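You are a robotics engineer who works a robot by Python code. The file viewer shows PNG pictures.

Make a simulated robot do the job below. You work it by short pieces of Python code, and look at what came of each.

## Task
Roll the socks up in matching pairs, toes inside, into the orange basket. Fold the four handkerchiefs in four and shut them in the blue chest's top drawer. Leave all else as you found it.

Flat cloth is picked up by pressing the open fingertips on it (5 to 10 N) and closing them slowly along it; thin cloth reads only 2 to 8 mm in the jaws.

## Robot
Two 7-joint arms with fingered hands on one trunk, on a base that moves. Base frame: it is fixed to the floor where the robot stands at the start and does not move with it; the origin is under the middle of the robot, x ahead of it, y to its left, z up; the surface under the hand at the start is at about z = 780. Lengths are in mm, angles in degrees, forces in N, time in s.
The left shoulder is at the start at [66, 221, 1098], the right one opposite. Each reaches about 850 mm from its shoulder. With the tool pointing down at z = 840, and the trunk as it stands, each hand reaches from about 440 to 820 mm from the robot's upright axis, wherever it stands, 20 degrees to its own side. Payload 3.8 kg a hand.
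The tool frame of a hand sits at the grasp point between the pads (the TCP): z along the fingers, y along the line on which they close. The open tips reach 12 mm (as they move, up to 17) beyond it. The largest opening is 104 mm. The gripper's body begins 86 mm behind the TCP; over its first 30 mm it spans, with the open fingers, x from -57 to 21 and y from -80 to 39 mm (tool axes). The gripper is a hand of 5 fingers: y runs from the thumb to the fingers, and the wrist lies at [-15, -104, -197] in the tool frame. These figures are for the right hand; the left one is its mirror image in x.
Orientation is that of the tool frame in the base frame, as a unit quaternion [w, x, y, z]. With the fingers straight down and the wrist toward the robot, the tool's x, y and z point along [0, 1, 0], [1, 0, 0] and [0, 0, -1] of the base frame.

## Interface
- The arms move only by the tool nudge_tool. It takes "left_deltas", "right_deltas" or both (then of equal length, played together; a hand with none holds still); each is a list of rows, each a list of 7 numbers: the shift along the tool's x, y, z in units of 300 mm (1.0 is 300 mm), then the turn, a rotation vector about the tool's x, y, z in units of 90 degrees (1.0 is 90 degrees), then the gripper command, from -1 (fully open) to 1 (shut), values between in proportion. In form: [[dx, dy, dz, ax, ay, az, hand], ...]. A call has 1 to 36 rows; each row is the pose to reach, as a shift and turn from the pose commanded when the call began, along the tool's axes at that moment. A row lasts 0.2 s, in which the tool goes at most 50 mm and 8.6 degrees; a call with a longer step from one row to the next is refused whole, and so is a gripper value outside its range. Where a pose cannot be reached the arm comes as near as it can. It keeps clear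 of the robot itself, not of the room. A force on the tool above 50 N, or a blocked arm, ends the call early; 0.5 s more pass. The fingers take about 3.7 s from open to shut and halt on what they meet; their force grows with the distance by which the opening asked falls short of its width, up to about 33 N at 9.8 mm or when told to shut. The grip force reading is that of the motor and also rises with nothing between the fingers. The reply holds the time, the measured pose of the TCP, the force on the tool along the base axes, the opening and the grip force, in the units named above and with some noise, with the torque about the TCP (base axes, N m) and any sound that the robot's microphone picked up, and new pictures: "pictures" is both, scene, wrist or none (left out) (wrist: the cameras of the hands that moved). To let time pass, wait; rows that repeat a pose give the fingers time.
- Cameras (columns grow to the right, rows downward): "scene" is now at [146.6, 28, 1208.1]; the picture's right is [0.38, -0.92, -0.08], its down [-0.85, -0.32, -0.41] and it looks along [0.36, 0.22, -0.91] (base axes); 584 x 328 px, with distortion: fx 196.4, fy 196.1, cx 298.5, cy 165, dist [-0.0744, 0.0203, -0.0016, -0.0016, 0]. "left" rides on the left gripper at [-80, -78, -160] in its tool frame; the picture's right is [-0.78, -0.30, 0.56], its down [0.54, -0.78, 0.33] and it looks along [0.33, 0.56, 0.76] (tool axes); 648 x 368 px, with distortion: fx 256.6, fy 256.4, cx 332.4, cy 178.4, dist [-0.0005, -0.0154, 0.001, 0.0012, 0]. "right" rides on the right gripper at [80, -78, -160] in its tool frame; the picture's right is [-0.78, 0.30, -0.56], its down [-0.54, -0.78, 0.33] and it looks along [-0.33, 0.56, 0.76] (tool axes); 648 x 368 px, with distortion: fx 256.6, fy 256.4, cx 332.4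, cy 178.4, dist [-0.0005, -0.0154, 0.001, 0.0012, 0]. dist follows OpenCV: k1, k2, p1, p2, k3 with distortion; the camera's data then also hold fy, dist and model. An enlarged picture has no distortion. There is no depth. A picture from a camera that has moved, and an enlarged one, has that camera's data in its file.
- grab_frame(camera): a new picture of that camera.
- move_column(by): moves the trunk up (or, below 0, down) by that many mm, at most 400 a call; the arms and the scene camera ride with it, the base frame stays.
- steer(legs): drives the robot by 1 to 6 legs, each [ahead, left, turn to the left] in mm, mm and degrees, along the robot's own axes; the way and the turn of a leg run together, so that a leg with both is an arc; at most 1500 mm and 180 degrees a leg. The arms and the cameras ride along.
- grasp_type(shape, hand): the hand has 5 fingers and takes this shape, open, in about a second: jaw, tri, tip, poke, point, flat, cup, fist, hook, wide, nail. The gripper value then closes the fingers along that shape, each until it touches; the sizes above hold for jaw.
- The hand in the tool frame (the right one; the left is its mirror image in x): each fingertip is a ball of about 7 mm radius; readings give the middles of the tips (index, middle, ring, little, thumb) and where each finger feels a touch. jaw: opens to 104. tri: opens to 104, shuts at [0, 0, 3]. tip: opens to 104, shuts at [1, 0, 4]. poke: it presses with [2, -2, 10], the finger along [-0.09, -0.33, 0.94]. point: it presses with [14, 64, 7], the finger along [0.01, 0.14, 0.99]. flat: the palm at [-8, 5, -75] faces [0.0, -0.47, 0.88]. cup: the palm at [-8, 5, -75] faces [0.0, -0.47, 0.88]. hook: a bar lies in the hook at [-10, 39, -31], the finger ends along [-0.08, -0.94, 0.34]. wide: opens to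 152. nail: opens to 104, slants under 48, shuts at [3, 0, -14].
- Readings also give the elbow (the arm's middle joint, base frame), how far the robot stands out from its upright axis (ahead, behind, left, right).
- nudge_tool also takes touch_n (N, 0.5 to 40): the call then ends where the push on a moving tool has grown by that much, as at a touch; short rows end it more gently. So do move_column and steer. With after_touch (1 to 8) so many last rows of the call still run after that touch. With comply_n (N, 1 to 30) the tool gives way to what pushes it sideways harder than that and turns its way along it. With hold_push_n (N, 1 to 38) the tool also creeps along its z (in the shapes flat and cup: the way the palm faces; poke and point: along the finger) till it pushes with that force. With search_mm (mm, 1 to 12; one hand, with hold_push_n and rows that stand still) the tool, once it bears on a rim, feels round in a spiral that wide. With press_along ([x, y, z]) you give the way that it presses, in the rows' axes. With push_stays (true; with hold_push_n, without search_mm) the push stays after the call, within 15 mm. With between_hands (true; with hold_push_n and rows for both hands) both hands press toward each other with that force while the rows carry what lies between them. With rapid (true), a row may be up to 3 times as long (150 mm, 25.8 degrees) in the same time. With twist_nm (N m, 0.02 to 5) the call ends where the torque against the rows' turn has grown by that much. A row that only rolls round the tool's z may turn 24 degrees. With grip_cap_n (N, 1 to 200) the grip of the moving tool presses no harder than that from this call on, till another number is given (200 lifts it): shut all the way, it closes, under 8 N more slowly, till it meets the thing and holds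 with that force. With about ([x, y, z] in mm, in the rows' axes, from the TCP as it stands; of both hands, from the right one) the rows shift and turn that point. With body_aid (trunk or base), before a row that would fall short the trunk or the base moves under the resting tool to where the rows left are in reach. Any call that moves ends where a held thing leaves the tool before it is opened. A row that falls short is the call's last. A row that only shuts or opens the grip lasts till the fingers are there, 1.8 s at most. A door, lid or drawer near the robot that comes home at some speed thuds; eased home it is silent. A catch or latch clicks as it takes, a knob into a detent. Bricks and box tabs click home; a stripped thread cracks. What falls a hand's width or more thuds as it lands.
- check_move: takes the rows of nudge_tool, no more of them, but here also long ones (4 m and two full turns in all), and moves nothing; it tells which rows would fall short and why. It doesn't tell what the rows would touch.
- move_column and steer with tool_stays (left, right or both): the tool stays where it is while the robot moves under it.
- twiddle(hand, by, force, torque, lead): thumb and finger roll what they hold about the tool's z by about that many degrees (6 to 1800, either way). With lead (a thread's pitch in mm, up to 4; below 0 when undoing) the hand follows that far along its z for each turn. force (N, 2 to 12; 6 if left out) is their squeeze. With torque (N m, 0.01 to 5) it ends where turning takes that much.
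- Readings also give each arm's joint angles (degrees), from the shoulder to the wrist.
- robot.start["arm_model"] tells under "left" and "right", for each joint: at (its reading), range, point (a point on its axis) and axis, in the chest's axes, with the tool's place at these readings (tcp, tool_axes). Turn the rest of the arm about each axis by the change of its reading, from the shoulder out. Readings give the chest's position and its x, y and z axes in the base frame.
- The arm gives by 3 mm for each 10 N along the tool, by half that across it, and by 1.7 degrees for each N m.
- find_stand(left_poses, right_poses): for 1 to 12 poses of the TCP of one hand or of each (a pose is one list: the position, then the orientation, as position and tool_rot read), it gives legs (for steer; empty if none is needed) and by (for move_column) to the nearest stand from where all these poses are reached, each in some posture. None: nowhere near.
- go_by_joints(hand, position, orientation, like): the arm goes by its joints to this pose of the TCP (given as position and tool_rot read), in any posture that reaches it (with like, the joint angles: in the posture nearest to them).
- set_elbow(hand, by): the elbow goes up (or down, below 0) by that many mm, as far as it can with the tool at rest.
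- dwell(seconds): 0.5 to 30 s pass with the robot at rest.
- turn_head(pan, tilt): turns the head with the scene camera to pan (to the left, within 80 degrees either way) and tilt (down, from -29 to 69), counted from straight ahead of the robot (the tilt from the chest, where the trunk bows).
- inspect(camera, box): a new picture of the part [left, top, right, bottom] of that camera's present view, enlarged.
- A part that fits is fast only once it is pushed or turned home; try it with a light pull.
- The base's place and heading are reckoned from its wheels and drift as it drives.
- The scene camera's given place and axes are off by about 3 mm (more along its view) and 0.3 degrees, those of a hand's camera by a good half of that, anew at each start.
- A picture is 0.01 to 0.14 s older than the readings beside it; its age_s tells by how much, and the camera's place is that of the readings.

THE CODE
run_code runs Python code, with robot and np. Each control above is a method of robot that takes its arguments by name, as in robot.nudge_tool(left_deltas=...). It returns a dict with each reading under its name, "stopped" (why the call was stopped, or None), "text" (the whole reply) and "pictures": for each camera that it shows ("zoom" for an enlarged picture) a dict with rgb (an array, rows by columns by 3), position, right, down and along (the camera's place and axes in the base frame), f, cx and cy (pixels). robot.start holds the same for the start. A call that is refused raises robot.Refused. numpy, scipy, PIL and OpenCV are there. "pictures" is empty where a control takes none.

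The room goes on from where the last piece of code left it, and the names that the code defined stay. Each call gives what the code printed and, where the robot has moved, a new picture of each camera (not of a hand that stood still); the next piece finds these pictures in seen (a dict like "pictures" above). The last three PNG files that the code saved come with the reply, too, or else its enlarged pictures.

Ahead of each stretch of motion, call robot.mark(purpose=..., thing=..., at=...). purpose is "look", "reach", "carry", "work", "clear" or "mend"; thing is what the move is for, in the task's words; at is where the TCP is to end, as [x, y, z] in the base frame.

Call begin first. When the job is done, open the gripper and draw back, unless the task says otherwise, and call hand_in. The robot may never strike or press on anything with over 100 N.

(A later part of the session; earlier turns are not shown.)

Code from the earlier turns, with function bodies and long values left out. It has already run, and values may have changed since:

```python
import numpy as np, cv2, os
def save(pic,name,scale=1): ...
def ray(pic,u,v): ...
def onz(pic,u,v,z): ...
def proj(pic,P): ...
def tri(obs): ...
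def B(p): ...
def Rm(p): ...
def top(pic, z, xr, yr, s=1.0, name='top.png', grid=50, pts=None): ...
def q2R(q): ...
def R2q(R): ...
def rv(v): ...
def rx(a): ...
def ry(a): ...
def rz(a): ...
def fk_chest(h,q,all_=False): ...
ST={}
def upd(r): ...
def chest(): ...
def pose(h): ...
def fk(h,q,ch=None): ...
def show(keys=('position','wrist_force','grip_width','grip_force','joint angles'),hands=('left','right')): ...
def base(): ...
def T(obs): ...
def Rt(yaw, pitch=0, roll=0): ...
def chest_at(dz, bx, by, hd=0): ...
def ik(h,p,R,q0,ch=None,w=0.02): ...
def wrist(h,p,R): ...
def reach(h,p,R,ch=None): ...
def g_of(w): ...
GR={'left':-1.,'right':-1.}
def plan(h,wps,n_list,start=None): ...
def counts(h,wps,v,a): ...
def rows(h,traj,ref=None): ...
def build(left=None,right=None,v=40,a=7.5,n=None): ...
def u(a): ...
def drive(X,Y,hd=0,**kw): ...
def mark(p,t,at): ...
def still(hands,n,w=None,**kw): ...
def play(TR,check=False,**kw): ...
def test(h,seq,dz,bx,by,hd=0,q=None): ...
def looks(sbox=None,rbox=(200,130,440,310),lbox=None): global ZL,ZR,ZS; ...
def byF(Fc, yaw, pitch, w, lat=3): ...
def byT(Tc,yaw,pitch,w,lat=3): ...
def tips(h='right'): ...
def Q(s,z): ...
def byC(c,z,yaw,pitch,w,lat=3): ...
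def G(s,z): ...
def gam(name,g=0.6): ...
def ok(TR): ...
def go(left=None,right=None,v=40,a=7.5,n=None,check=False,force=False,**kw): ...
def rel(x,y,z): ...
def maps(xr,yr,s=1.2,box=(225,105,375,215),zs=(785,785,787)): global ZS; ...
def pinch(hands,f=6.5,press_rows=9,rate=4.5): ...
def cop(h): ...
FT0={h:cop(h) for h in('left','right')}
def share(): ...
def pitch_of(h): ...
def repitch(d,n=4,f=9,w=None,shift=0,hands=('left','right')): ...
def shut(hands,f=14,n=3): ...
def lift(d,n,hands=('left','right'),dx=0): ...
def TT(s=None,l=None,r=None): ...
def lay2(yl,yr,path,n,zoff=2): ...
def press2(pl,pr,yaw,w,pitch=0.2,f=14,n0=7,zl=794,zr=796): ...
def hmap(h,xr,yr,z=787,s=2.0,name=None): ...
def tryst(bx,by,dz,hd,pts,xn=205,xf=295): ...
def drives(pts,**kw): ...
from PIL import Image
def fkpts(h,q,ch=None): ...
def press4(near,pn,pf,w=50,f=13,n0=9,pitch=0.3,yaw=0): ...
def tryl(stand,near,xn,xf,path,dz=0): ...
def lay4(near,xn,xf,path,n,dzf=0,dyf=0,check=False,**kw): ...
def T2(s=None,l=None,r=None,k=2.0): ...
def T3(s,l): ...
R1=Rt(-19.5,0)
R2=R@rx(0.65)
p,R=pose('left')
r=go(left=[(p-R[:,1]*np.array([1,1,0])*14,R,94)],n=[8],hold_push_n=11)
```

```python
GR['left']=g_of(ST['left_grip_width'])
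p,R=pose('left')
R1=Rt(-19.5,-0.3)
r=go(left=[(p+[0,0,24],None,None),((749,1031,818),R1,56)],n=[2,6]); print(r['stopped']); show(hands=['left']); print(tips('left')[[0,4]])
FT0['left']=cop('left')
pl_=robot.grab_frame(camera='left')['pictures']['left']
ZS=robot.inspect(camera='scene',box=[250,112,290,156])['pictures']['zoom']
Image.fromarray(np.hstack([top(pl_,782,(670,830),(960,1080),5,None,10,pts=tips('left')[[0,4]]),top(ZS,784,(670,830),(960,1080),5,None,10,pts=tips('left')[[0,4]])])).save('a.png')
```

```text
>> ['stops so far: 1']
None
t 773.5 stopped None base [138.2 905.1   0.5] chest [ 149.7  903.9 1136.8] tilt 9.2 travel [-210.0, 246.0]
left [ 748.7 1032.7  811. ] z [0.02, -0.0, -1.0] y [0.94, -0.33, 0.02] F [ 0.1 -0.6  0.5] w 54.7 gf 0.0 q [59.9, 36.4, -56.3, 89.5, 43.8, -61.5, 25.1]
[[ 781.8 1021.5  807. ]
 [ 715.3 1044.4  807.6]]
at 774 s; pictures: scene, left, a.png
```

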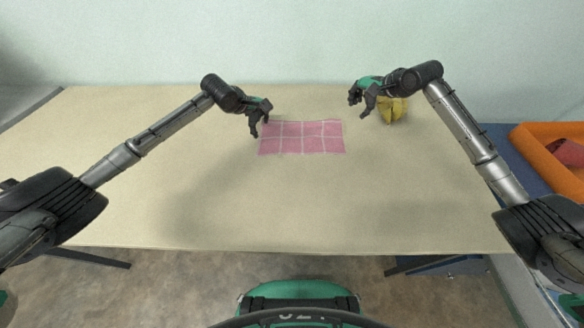

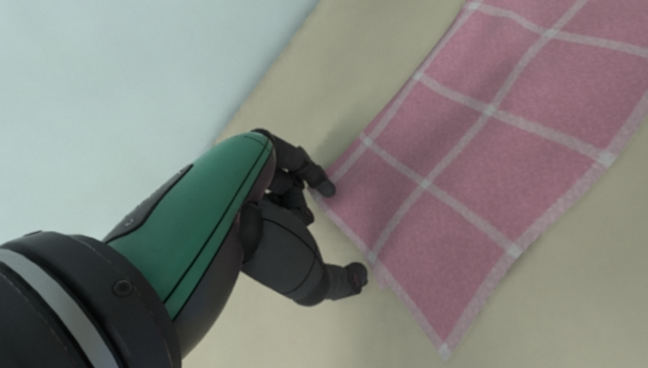

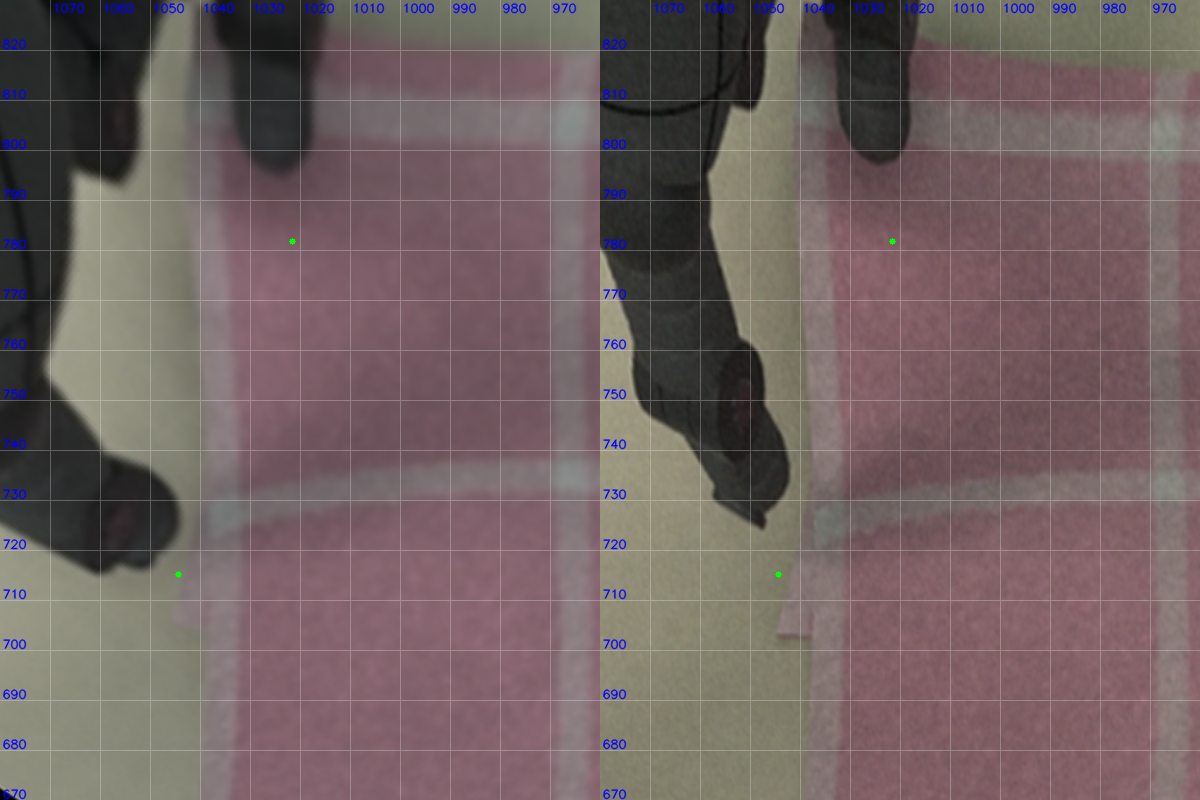

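```python
def copy_(h):
    F,M=cop(h);F=F-FT0[h][0];M=M-FT0[h][1];p,R=pose(h)
    return F[2],(R.T@(np.array([-M[1],M[0],0])/max(F[2],1)*1000))[1]
R1=Rt(-16.4,0.2)
r=go(left=[((753.3,1031.4,806),R1,67),((753.3,1031.4,795.5),R1,67)],n=[3,2]); print(r['stopped'])
r=still(['left'],4,hold_push_n=16); print(r['stopped']); show(hands=['left']); share(); print(tips('left')[[0,4]])
looks(sbox=(250,112,290,156),rbox=None,lbox=(300,160,470,360))
```

```text
>> ['stops so far: 1']
None
  >> ['stops so far: 1']
None
t 776.0 stopped None base [138.1 905.1   0.5] chest [ 147.8  903.8 1137.1] tilt 9.1 travel [-210.0, 246.0]
left [ 754.3 1030.3  795.2] z [0.01, -0.0, -1.0] y [0.96, -0.28, 0.01] F [-0.3  0.3 15. ] w 65.3 gf 0.1 q [59.1, 34.1, -56.8, 86.3, 40.6, -60.8, 28.0]
left [ 754.3 1030.3  795.2] Fz 14.5 CoP tool x,y [-0.2 18.6] tips z [793.  842.7 850.6 791.9]
[[ 792.6 1019.2  793. ]
 [ 713.8 1042.4  791.9]]
at 776 s; pictures: scene, left, s.png, l.png
```

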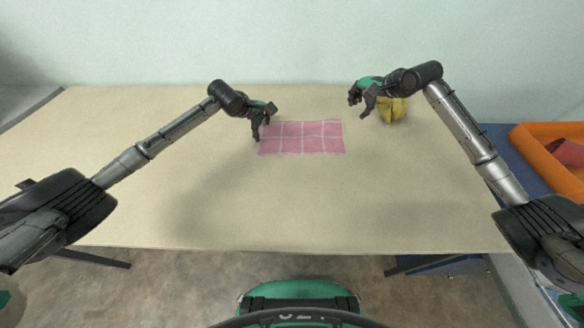

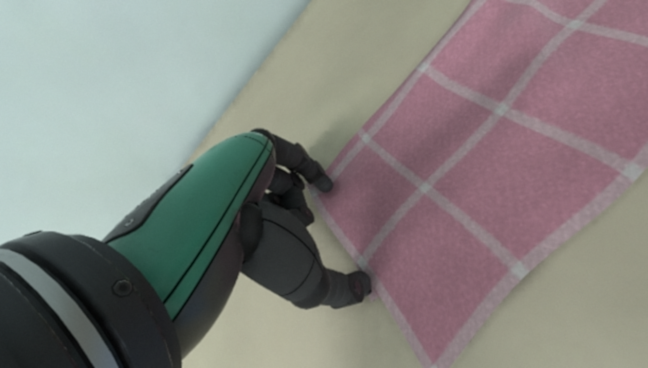

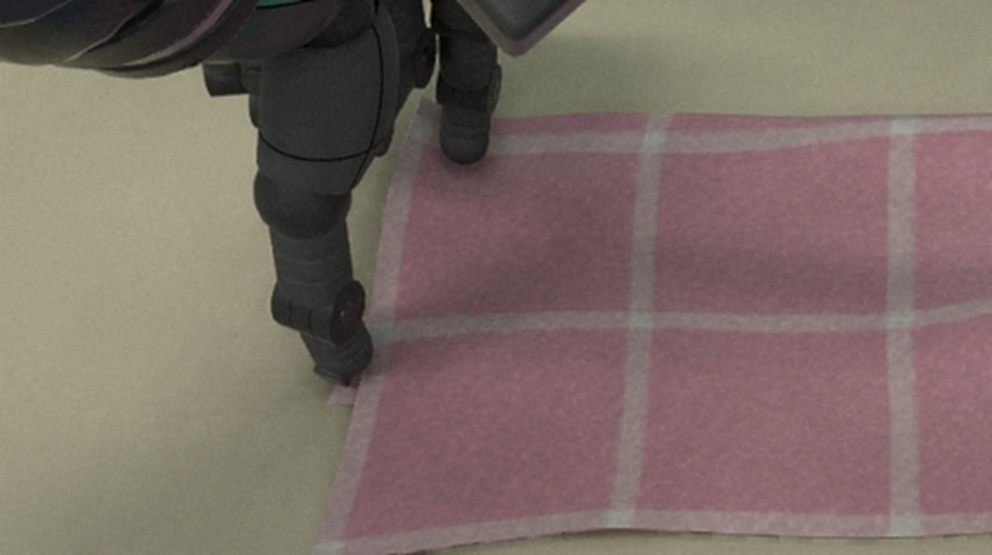

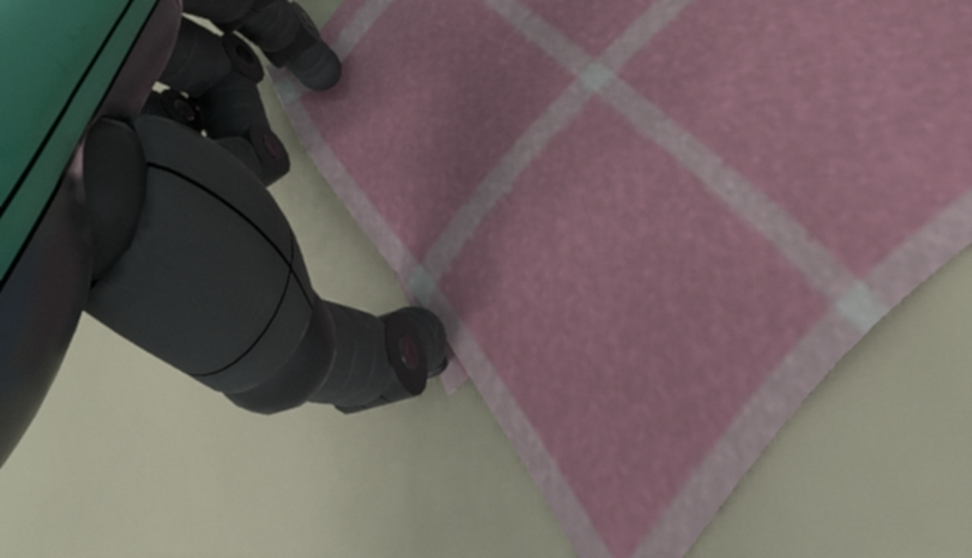

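```python
GR['left']=g_of(66)
for w_ in (79,91):
    r=still(['left'],4,w=w_,hold_push_n=16); print(r['stopped'],ST['left_grip_width'],copy_('left'),tips('left')[[0,4]].round(1).tolist())
    if abs(copy_('left')[1])>ST['left_grip_width']/2: break
looks(sbox=(250,112,290,156),rbox=None,lbox=(300,160,470,360))
```

```text
>> ['left_touch: [-, -, -, -, [-4.1, -46.4, 12.4]]', 'stops so far: 1']
None 76.8 (np.float64(14.9), np.float64(10.92676804355154)) [[797.1, 1016.9, 791.7], [713.2, 1042.0, 792.2]]
  >> ['left_touch: [-, -, -, -, [-0.6, -53.9, 10.1]]', 'stops so far: 1']
None 94.0 (np.float64(16.3), np.float64(6.741719127342849)) [[804.5, 1013.8, 791.0], [702.1, 1044.3, 790.9]]
at 779 s; pictures: scene, left, s.png, l.png
```

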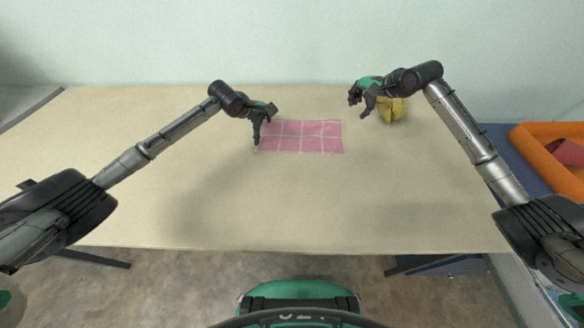

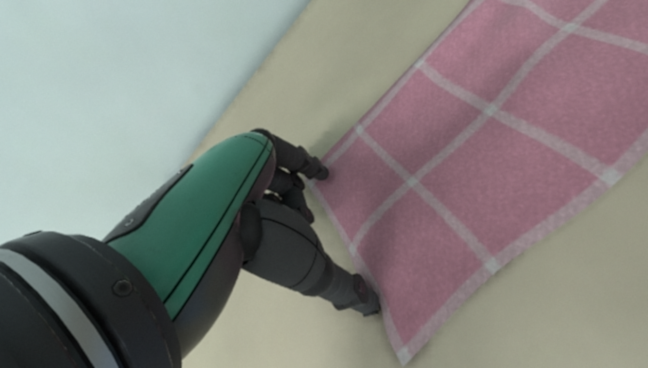

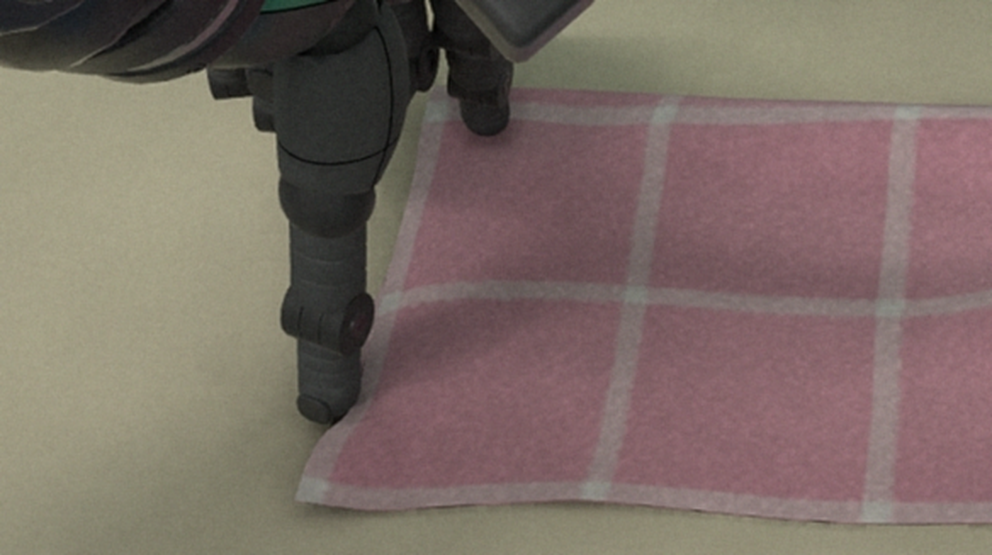

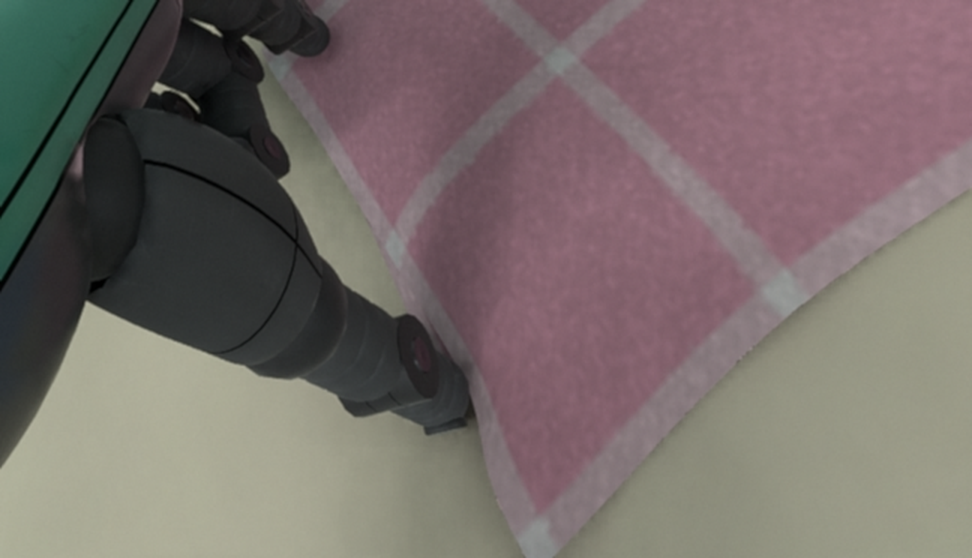

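```python
GR['left']=g_of(ST['left_grip_width'])
p,R=pose('left')
r=go(left=[(p+[0,3,30],None,None),((745,1085,838),Rt(-70,-28),50)],n=[3,9]); print(r['stopped']); show(hands=['left'])
ZS=robot.inspect(camera='scene',box=[245,100,355,165])['pictures']['zoom'];save(ZS,'s.png',2)
ZL=robot.inspect(camera='left',box=[315,160,495,250])['pictures']['zoom'];save(ZL,'l.png',2)
```

```text
>> ['stops so far: 1']
None
t 782.2 stopped None base [138.2 905.1   0.5] chest [ 150.   903.9 1136.8] tilt 9.2 travel [-210.0, 246.0]
left [ 744.2 1087.1  828.2] z [0.15, -0.43, -0.89] y [0.31, -0.83, 0.46] F [ 0.1 -0.7  0.6] w 50.0 gf 0.1 q [52.2, 37.7, -36.0, 64.6, 110.8, -64.9, -75.3]
at 782 s; pictures: scene, left, s.png, l.png
```

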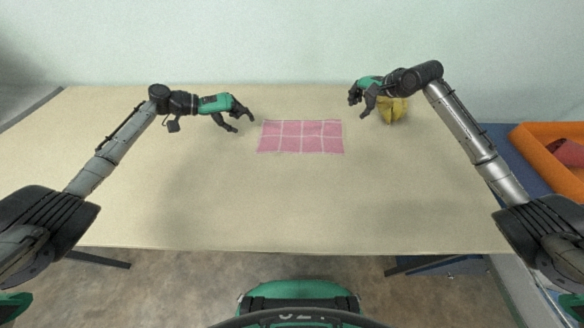

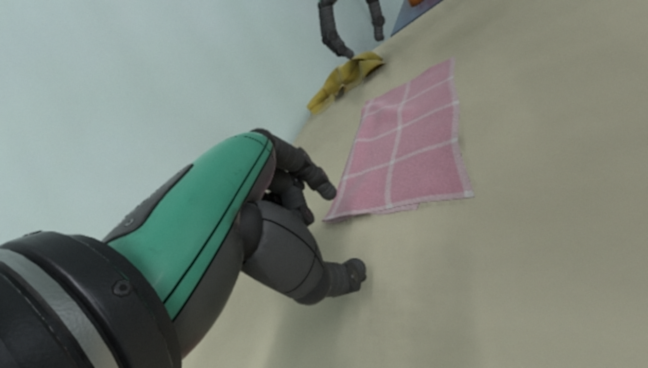

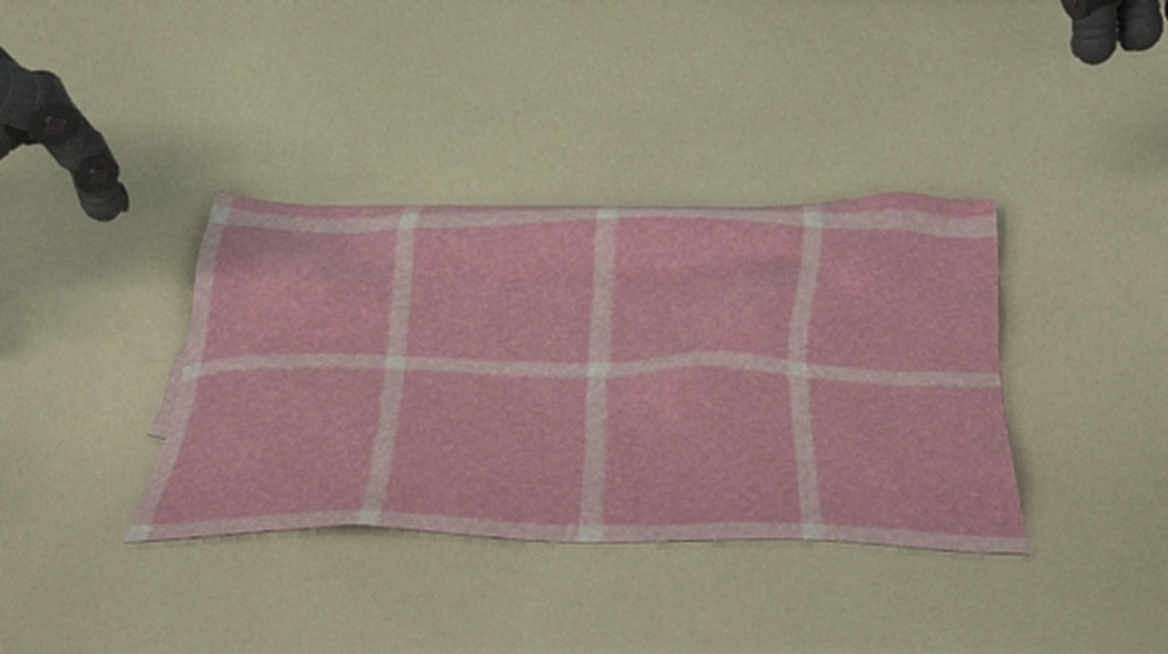

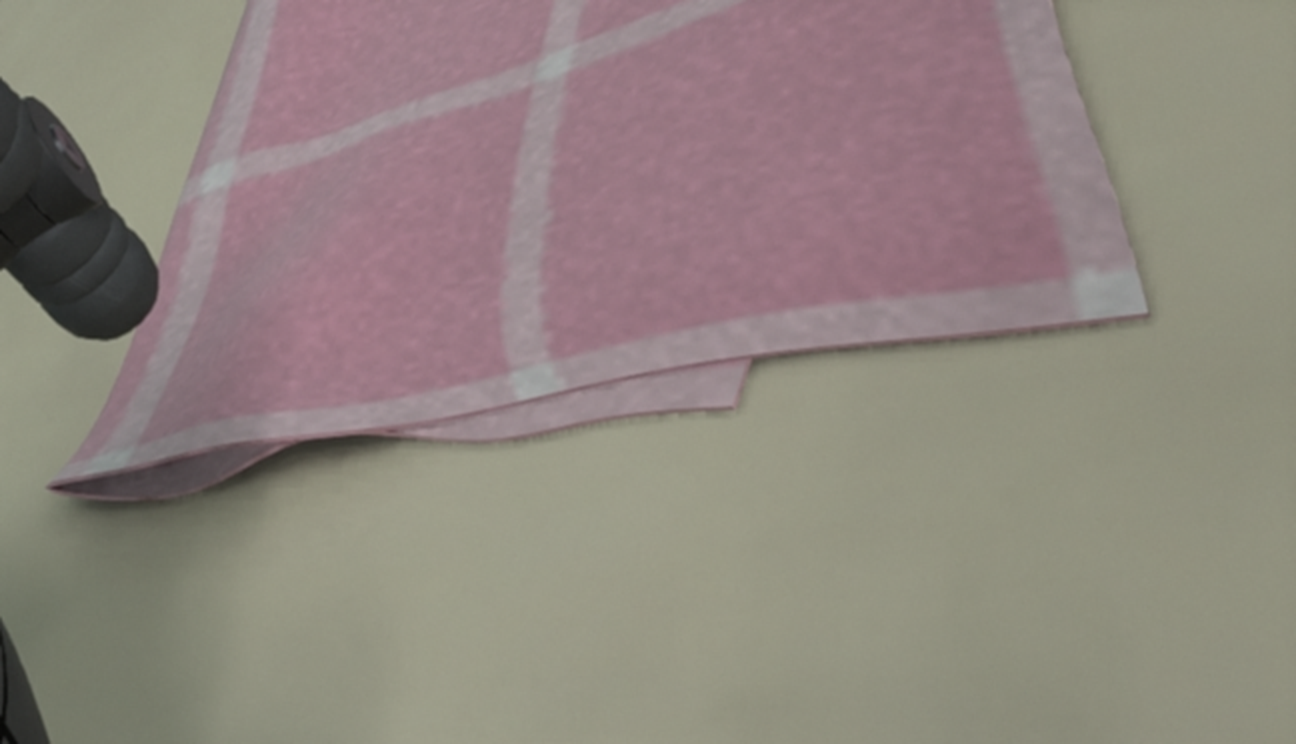

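```python
print('topL',T2((125,541),(1149,315),None),'botL',T2((148,435),(735,409),None),'tip',T2((215,195),(47,487),None))
print('topR',Rm(onz(ZS,1030/2,553/2,784)),'foldR',Rm(onz(ZS,996/2,201/2,795)))
top(ZS,785,(620,860),(730,1080),3,'a.png',20)
ZR=robot.inspect(camera='right',box=[90,150,310,340])['pictures']['zoom'];save(ZR,'r.png',2)
```

```text
topL ([663.0, 1047.0, 782.0], [0.5, 0.5]) botL ([708.0, 1045.0, 782.0], [0.2, 0.2]) tip ([816.0, 1035.0, 791.0], [1.2, 1.2])
topR [660.3 765.9 784. ] foldR [808.7 760.6 795. ]
at 782 s; pictures: a.png, r.png
```

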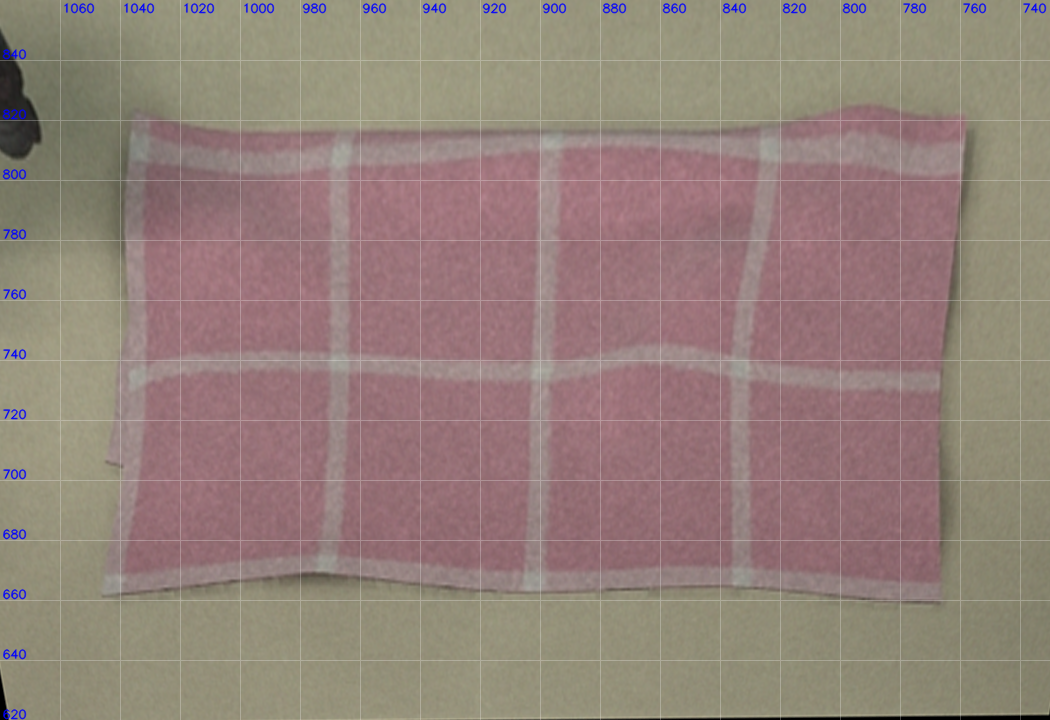

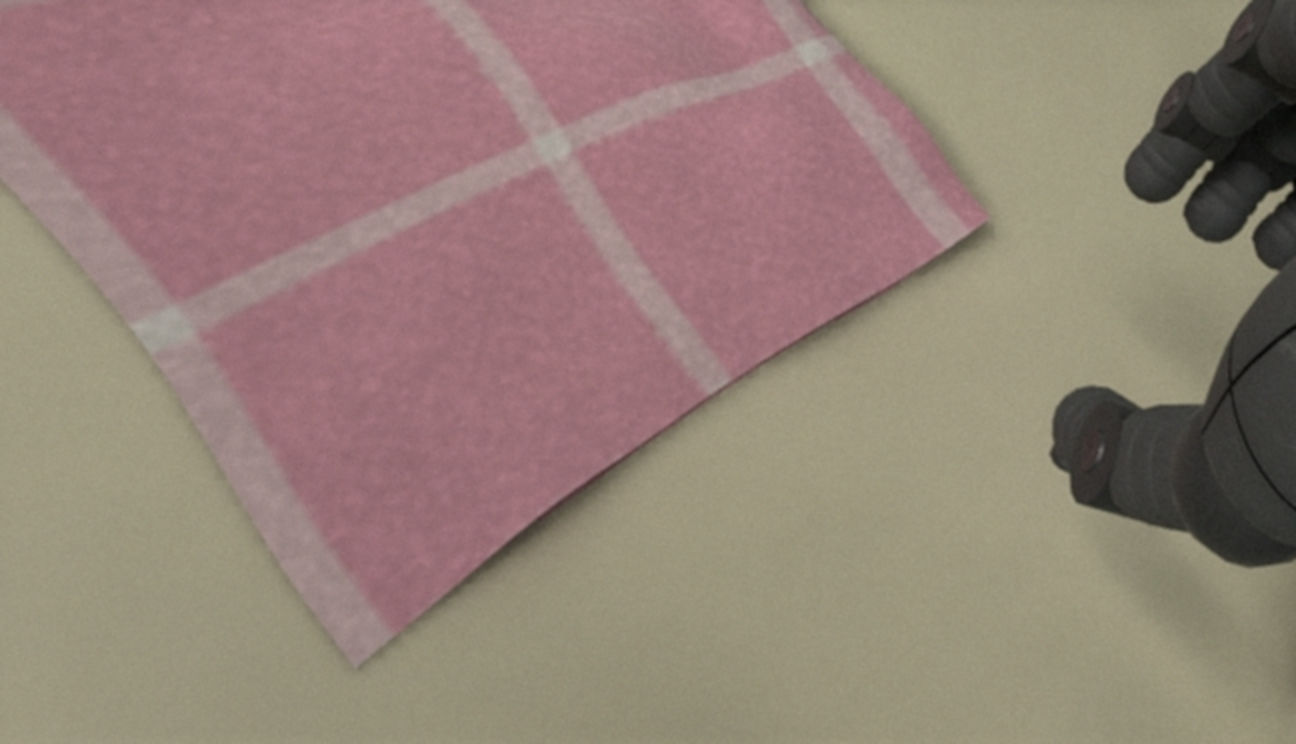

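```python
Z=robot.inspect(camera='left',box=[320,200,400,232])['pictures']['zoom'];save(Z,'a.png',2); gam('a.png',0.7)
Z2=robot.inspect(camera='right',box=[0,0,200,130])['pictures']['zoom'];save(Z2,'b.png',2)
```

```text
at 782 s; pictures: a.png, b.png
```

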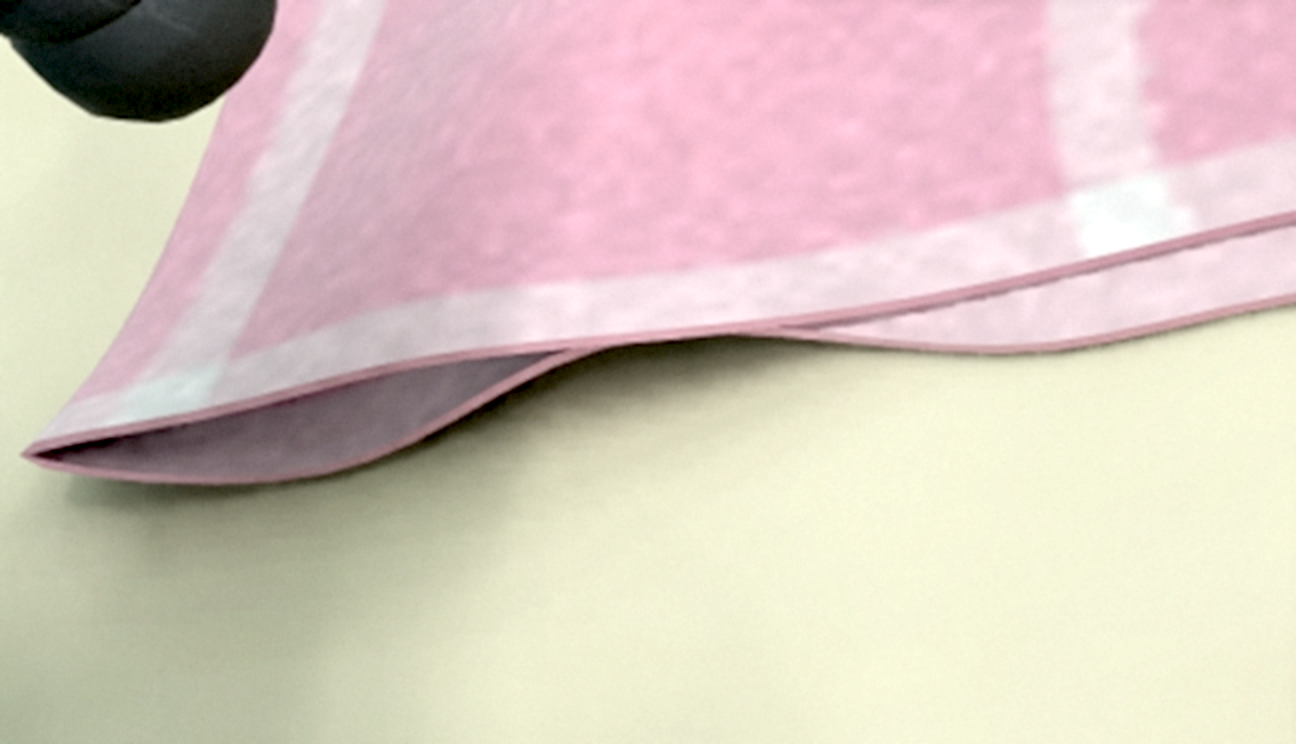

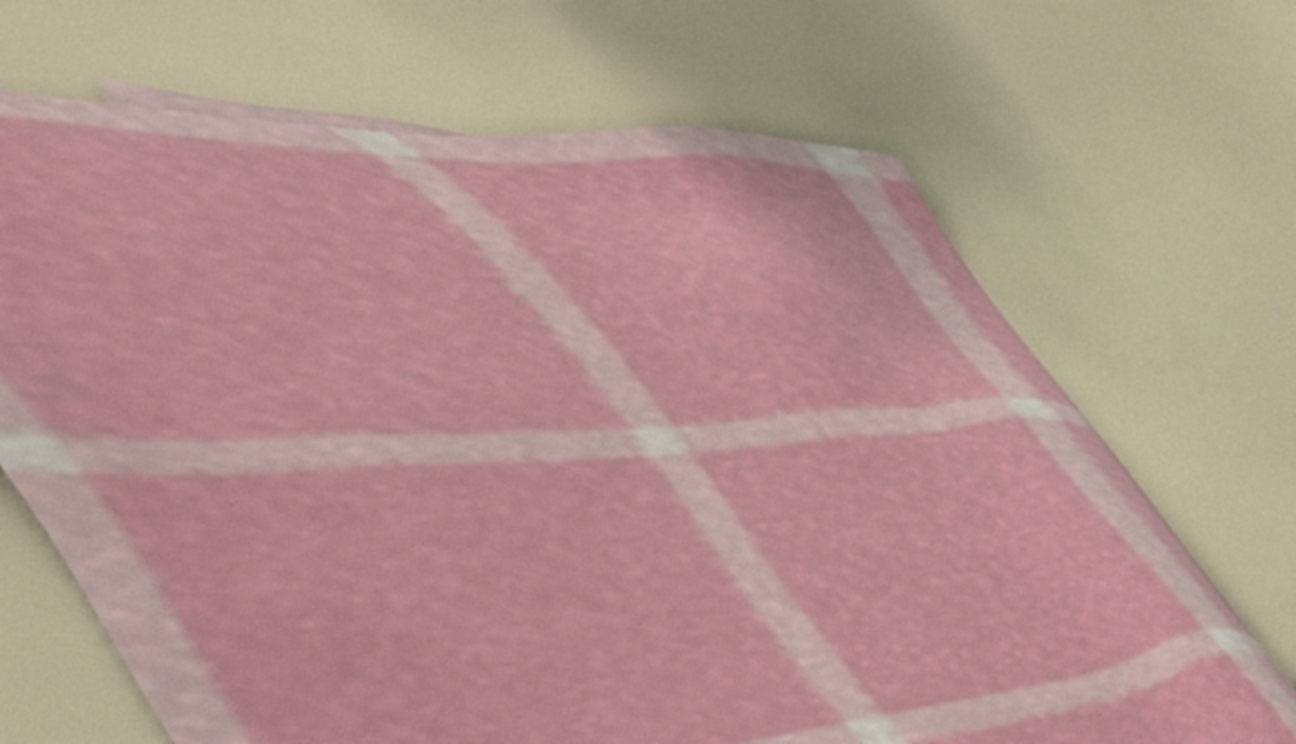

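```python
q={h:ST[h+'_joint angles'] for h in ('left','right')}
for (x,z) in [(680,830),(680,794),(690,845),(715,885),(760,890),(745,845),(722,803)]:
    s='%d %d'%(x,z)
    for h,y,yw in (('left',995,-90),('right',818,90)):
        P=np.array([x,y,z],float);A=ik(h,P,Rt(yw,0),q[h]);q[h]=A[0]
        s+=' | reach %d e%.1f %s'%(reach(h,P,Rt(yw,0)),A[1],np.round(A[0]).astype(int).tolist())
    print(s)
```

```text
680 830 | reach 518 e0.0 [64, 32, -54, 78, 89, -77, -57] | reach 515 e0.0 [55, 25, -36, 79, 75, -87, -58]
680 794 | reach 526 e0.0 [62, 31, -55, 75, 88, -74, -61] | reach 523 e0.0 [52, 24, -37, 77, 74, -84, -61]
690 845 | reach 525 e0.0 [67, 31, -53, 76, 89, -79, -58] | reach 522 e0.0 [57, 24, -36, 77, 76, -88, -58]
715 885 | reach 545 e0.0 [73, 27, -53, 69, 91, -83, -58] | reach 542 e0.0 [65, 21, -36, 70, 76, -92, -59]
760 890 | reach 589 e0.0 [80, 18, -53, 49, 90, -85, -68] | reach 586 e0.0 [74, 14, -37, 50, 75, -91, -67]
745 845 | reach 579 e0.0 [74, 21, -54, 54, 90, -81, -68] | reach 576 e0.0 [67, 16, -38, 55, 75, -87, -68]
722 803 | reach 565 e0.0 [68, 24, -55, 61, 89, -77, -67] | reach 562 e0.0 [60, 19, -38, 62, 74, -84, -67]
at 782 s; pictures: none, as the robot has not moved
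```

```python
mark('mend','pink handkerchief hem',(681,1009,794))
r=robot.grasp_type(shape='tip',hand='right'); upd(r); GR['right']=-1
RL=Rt(-90,0);RR=Rt(90,0)
r=go(left=[((695,1025,838),Rt(-86,-5),42),((681,1008,814),RL,38)],right=[((690,792,842),Rt(82,-2),46),((676,804,816),RR,38)],n=[9,3]); print(r['stopped']); show()
for h in('left','right'): FT0[h]=cop(h); print(tips(h)[[0,4]])
pl_=robot.grab_frame(camera='left')['pictures']['left'];pr_=robot.grab_frame(camera='right')['pictures']['right']
Image.fromarray(np.hstack([top(pl_,782,(640,760),(940,1080),4.5,None,10,pts=tips('left')[[0,4]]),top(pr_,784.5,(640,760),(740,880),4.5,None,10,pts=tips('right')[[0,4]])])).save('a.png')
```

```text
>> ['stops so far: 1']
None
t 786.0 stopped None base [138.2 905.1   0.5] chest [ 150.1  904.  1136.6] tilt 9.2 travel [-210.0, 246.0]
left [ 680.3 1008.1  814.5] z [0.0, 0.0, -1.0] y [-0.0, -1.0, -0.0] F [ 0.  -0.5  0.6] w 36.9 gf 0.0 q [64.1, 33.6, -55.3, 77.2, 90.6, -75.7, -60.0]
right [676.2 804.3 815.8] z [-0.0, -0.0, -1.0] y [-0.0, 1.0, -0.0] F [0.1 1.1 1.1] w 37.8 gf 0.0 q [55.5, 29.4, -41.2, 79.8, 80.1, -83.1, -59.0]
[[ 680.5  981.   810. ]
 [ 680.  1035.5  812.4]]
[[675.8 829.8 811.1]
 [676.9 777.7 812.3]]
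at 786 s; pictures: scene, right, left, a.png
```

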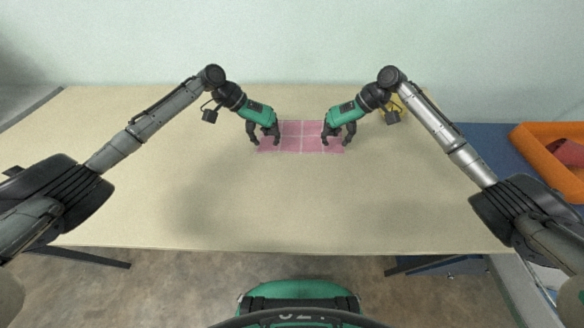

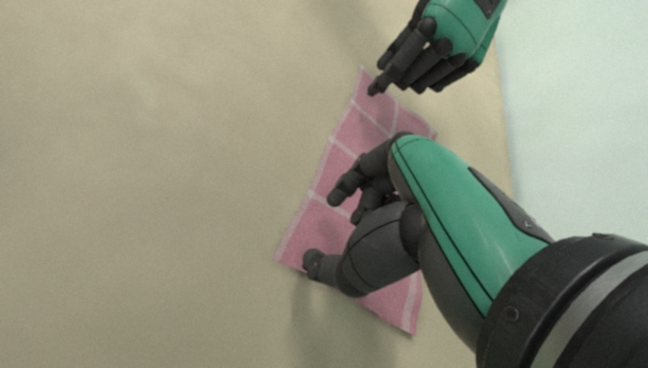

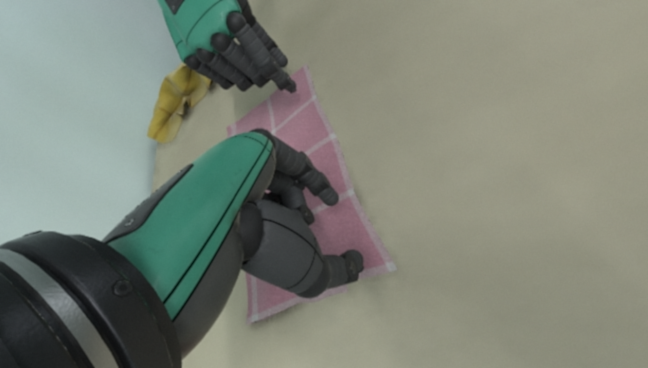

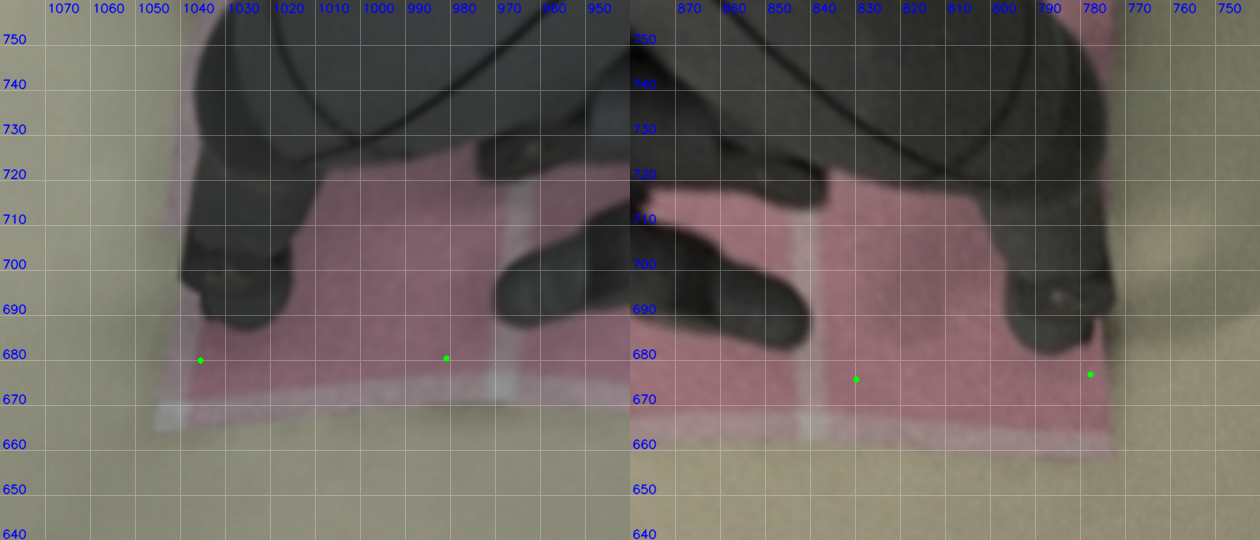

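```python
r=go(left=[((682,1003,803),RL,38),((682,1003,794.5),RL,38)],right=[((676,813,805),RR,38),((676,813,797),RR,38)],n=[2,1]); print(r['stopped'])
r=still(['left','right'],4,hold_push_n=11); print(r['stopped']); share(); show()
```

```text
>> ['stops so far: 1']
None
  >> ['right_touch: [[2.9, 28.9, 11.6], -, -, -, -]', 'stops so far: 1']
None
left [681.2 999.9 794.1] Fz 7.3 CoP tool x,y [-1.9 22.5] tips z [790.7 845.3 851.4 792.5]
right [675.7 812.9 796.2] Fz 10.8 CoP tool x,y [ 4.3 10.3] tips z [791.6 843.4 850.9 792.6]
t 788.3 stopped None base [138.2 905.1   0.4] chest [ 147.8  903.6 1136.5] tilt 9.1 travel [-210.0, 246.0]
left [681.2 999.9 794.1] z [0.0, -0.0, -1.0] y [-0.0, -1.0, 0.0] F [ 0.7 -3.6  7.9] w 33.5 gf 4.8 q [62.7, 31.8, -55.8, 74.8, 89.7, -73.7, -61.8]
right [675.7 812.9 796.2] z [0.0, 0.0, -1.0] y [-0.0, 1.0, 0.0] F [-0.5  1.  11.9] w 36.6 gf 0.0 q [54.3, 27.9, -42.0, 77.9, 79.0, -80.8, -60.5]
at 788 s; pictures: scene, right, left
```

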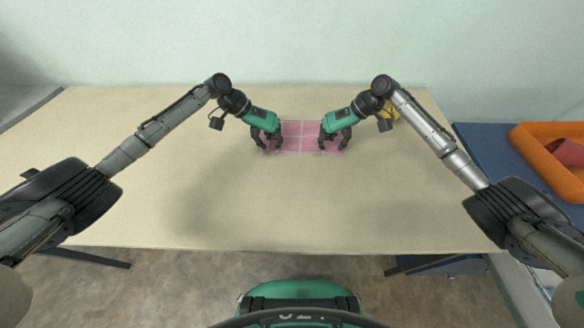

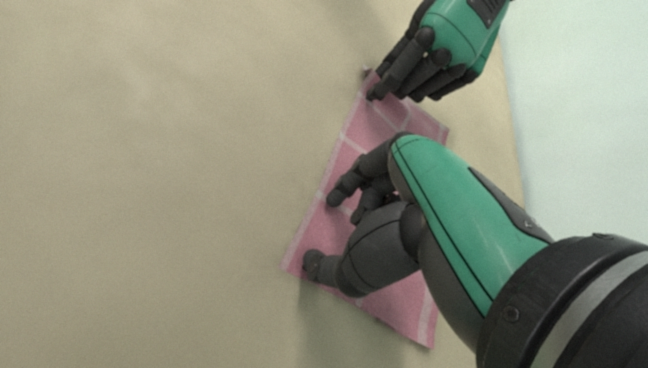

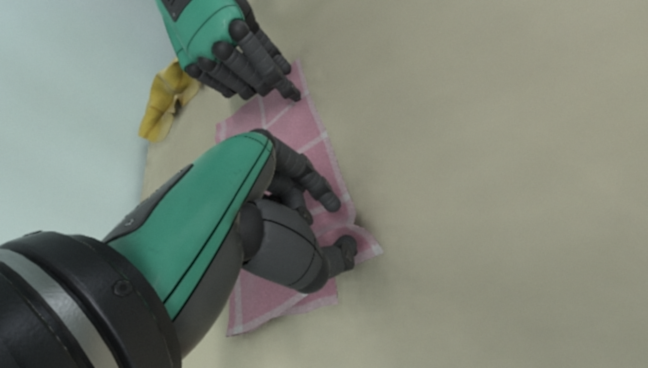

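```python
print(tips('left')[[0,4]],tips('right')[[0,4]])
pL,RL_=pose('left');pR,RR_=pose('right')
r=go(left=[(pL+[0,-8,0],RL_@rx(-0.3),0),(pL+[0,-8,0],RL_@rx(-0.3),0)],right=[(pR+[0,16,0],RR_,0),(pR+[0,16,0],RR_,0)],n=[8,2],hold_push_n=11,grip_cap_n=18,force=True); print(r['stopped']); show()
print(tips('left')[[0,4]],tips('right')[[0,4]])
looks(sbox=(245,105,355,170),rbox=(240,150,400,320),lbox=(270,150,430,320))
```

```text
[[ 680.2  979.   790.7]
 [ 680.6 1015.5  792.5]] [[675.3 838.4 791.6]
 [676.3 786.3 792.6]]
  >> ['stops so far: 1']
None
t 791.0 stopped None base [138.2 905.1   0.4] chest [ 147.8  903.5 1136.6] tilt 9.1 travel [-210.0, 246.0]
left [682.1 993.1 792.1] z [-0.0, -0.02, -1.0] y [-0.0, -1.0, 0.02] F [ 0.1 -1.3 10.8] w 9.0 gf 18.4 q [62.5, 30.8, -55.7, 73.9, 89.6, -73.3, -61.9]
right [675.1 828.4 796. ] z [0.0, -0.0, -1.0] y [-0.0, 1.0, -0.0] F [-0.8 -0.7  9.8] w 0.0 gf 18.0 q [54.7, 26.2, -42.9, 77.8, 77.7, -80.3, -58.9]
[[677.4 990.4 791.3]
 [688.9 995.  793.2]] [[673.3 830.6 792.1]
 [675.1 818.2 793.3]]
at 791 s; pictures: scene, right, left, s.png, r.png, l.png
```

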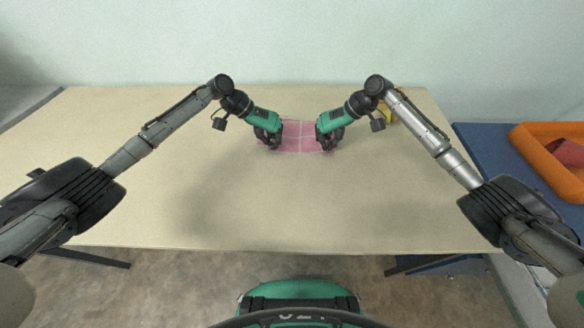

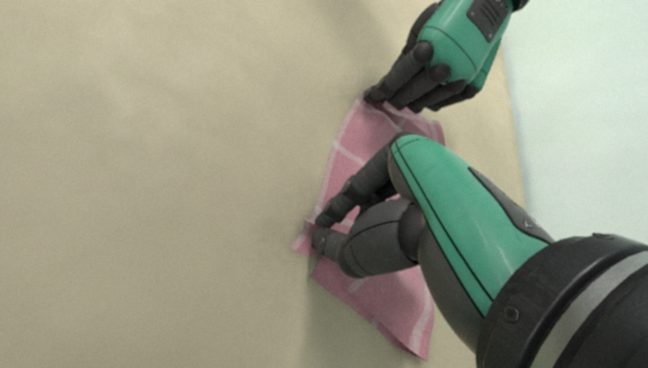

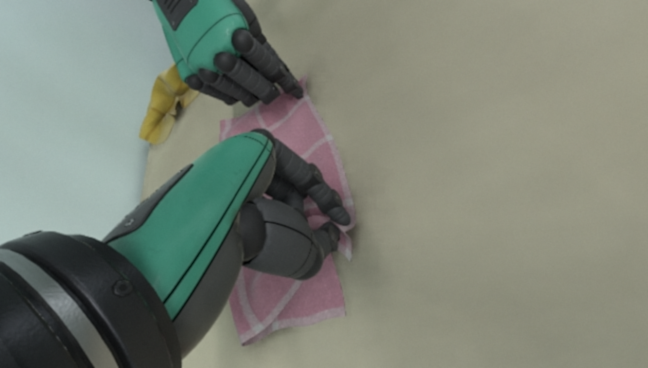

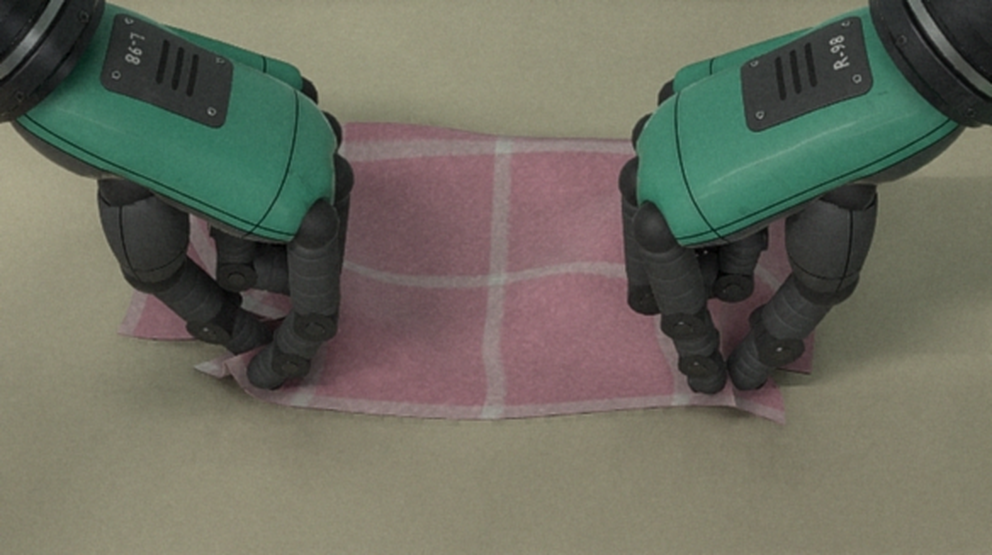

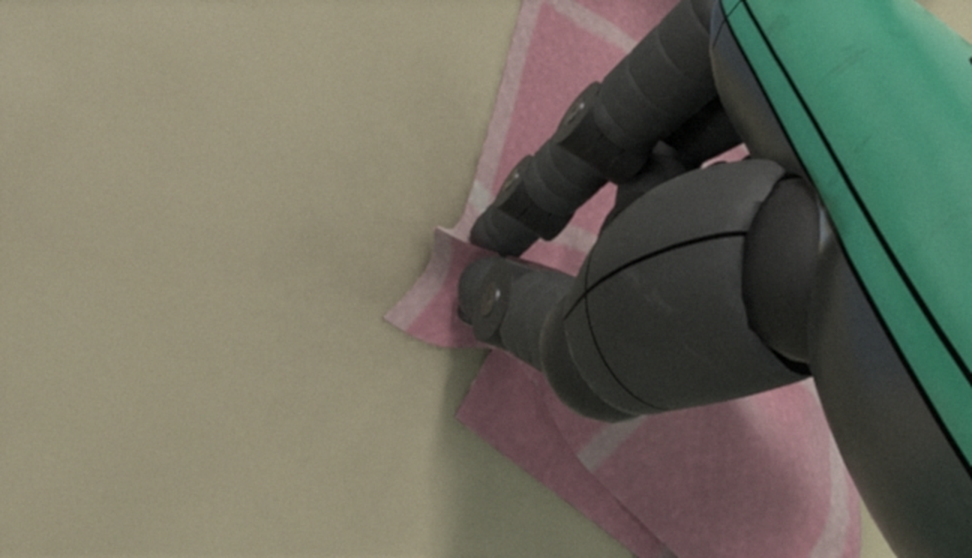

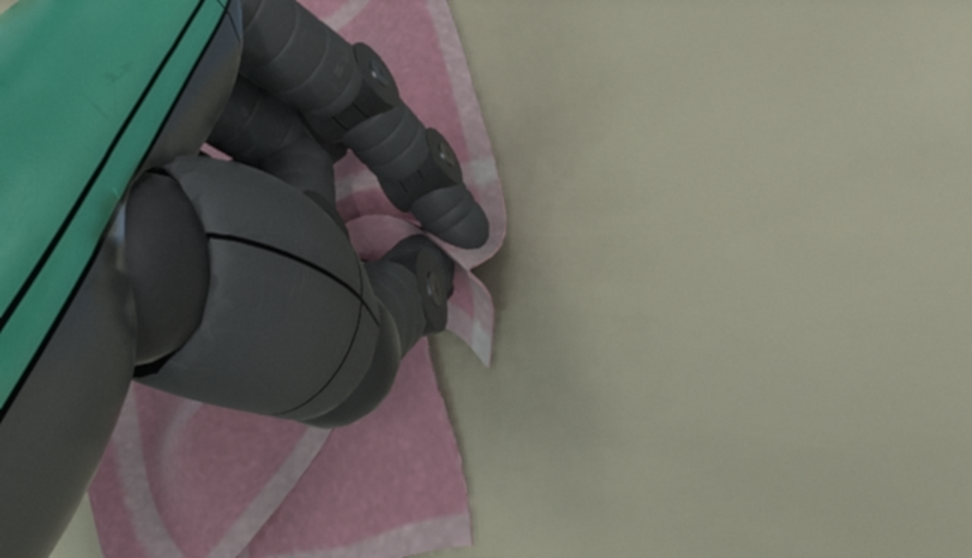

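```python
r=go(left=[((686,993,825),RL,0),((696,993,852),RL,0)],right=[((679,828,828),RR,0),((689,828,855),RR,0)],n=[3,2]); print(r['stopped']); show()
ZS=robot.inspect(camera='scene',box=[245,100,355,170])['pictures']['zoom'];save(ZS,'s.png',2)
looks(rbox=(240,150,480,368),lbox=(200,150,440,368))
```

```text
>> ['stops so far: 1']
None
t 792.5 stopped None base [138.1 905.1   0.4] chest [ 149.6  903.9 1136.6] tilt 9.2 travel [-210.0, 246.0]
left [696.  993.9 846.2] z [-0.0, 0.0, -1.0] y [-0.0, -1.0, -0.0] F [-0.2 -0.6  0.5] w 6.9 gf 18.2 q [68.1, 29.8, -54.2, 73.8, 89.8, -79.0, -58.1]
right [689.9 827.8 849.5] z [-0.0, 0.0, -1.0] y [0.01, 1.0, 0.0] F [0.2 0.8 0.5] w 0.0 gf 18.2 q [60.1, 25.3, -41.1, 77.2, 79.4, -85.3, -55.8]
at 793 s; pictures: scene, right, left, s.png, r.png, l.png
```

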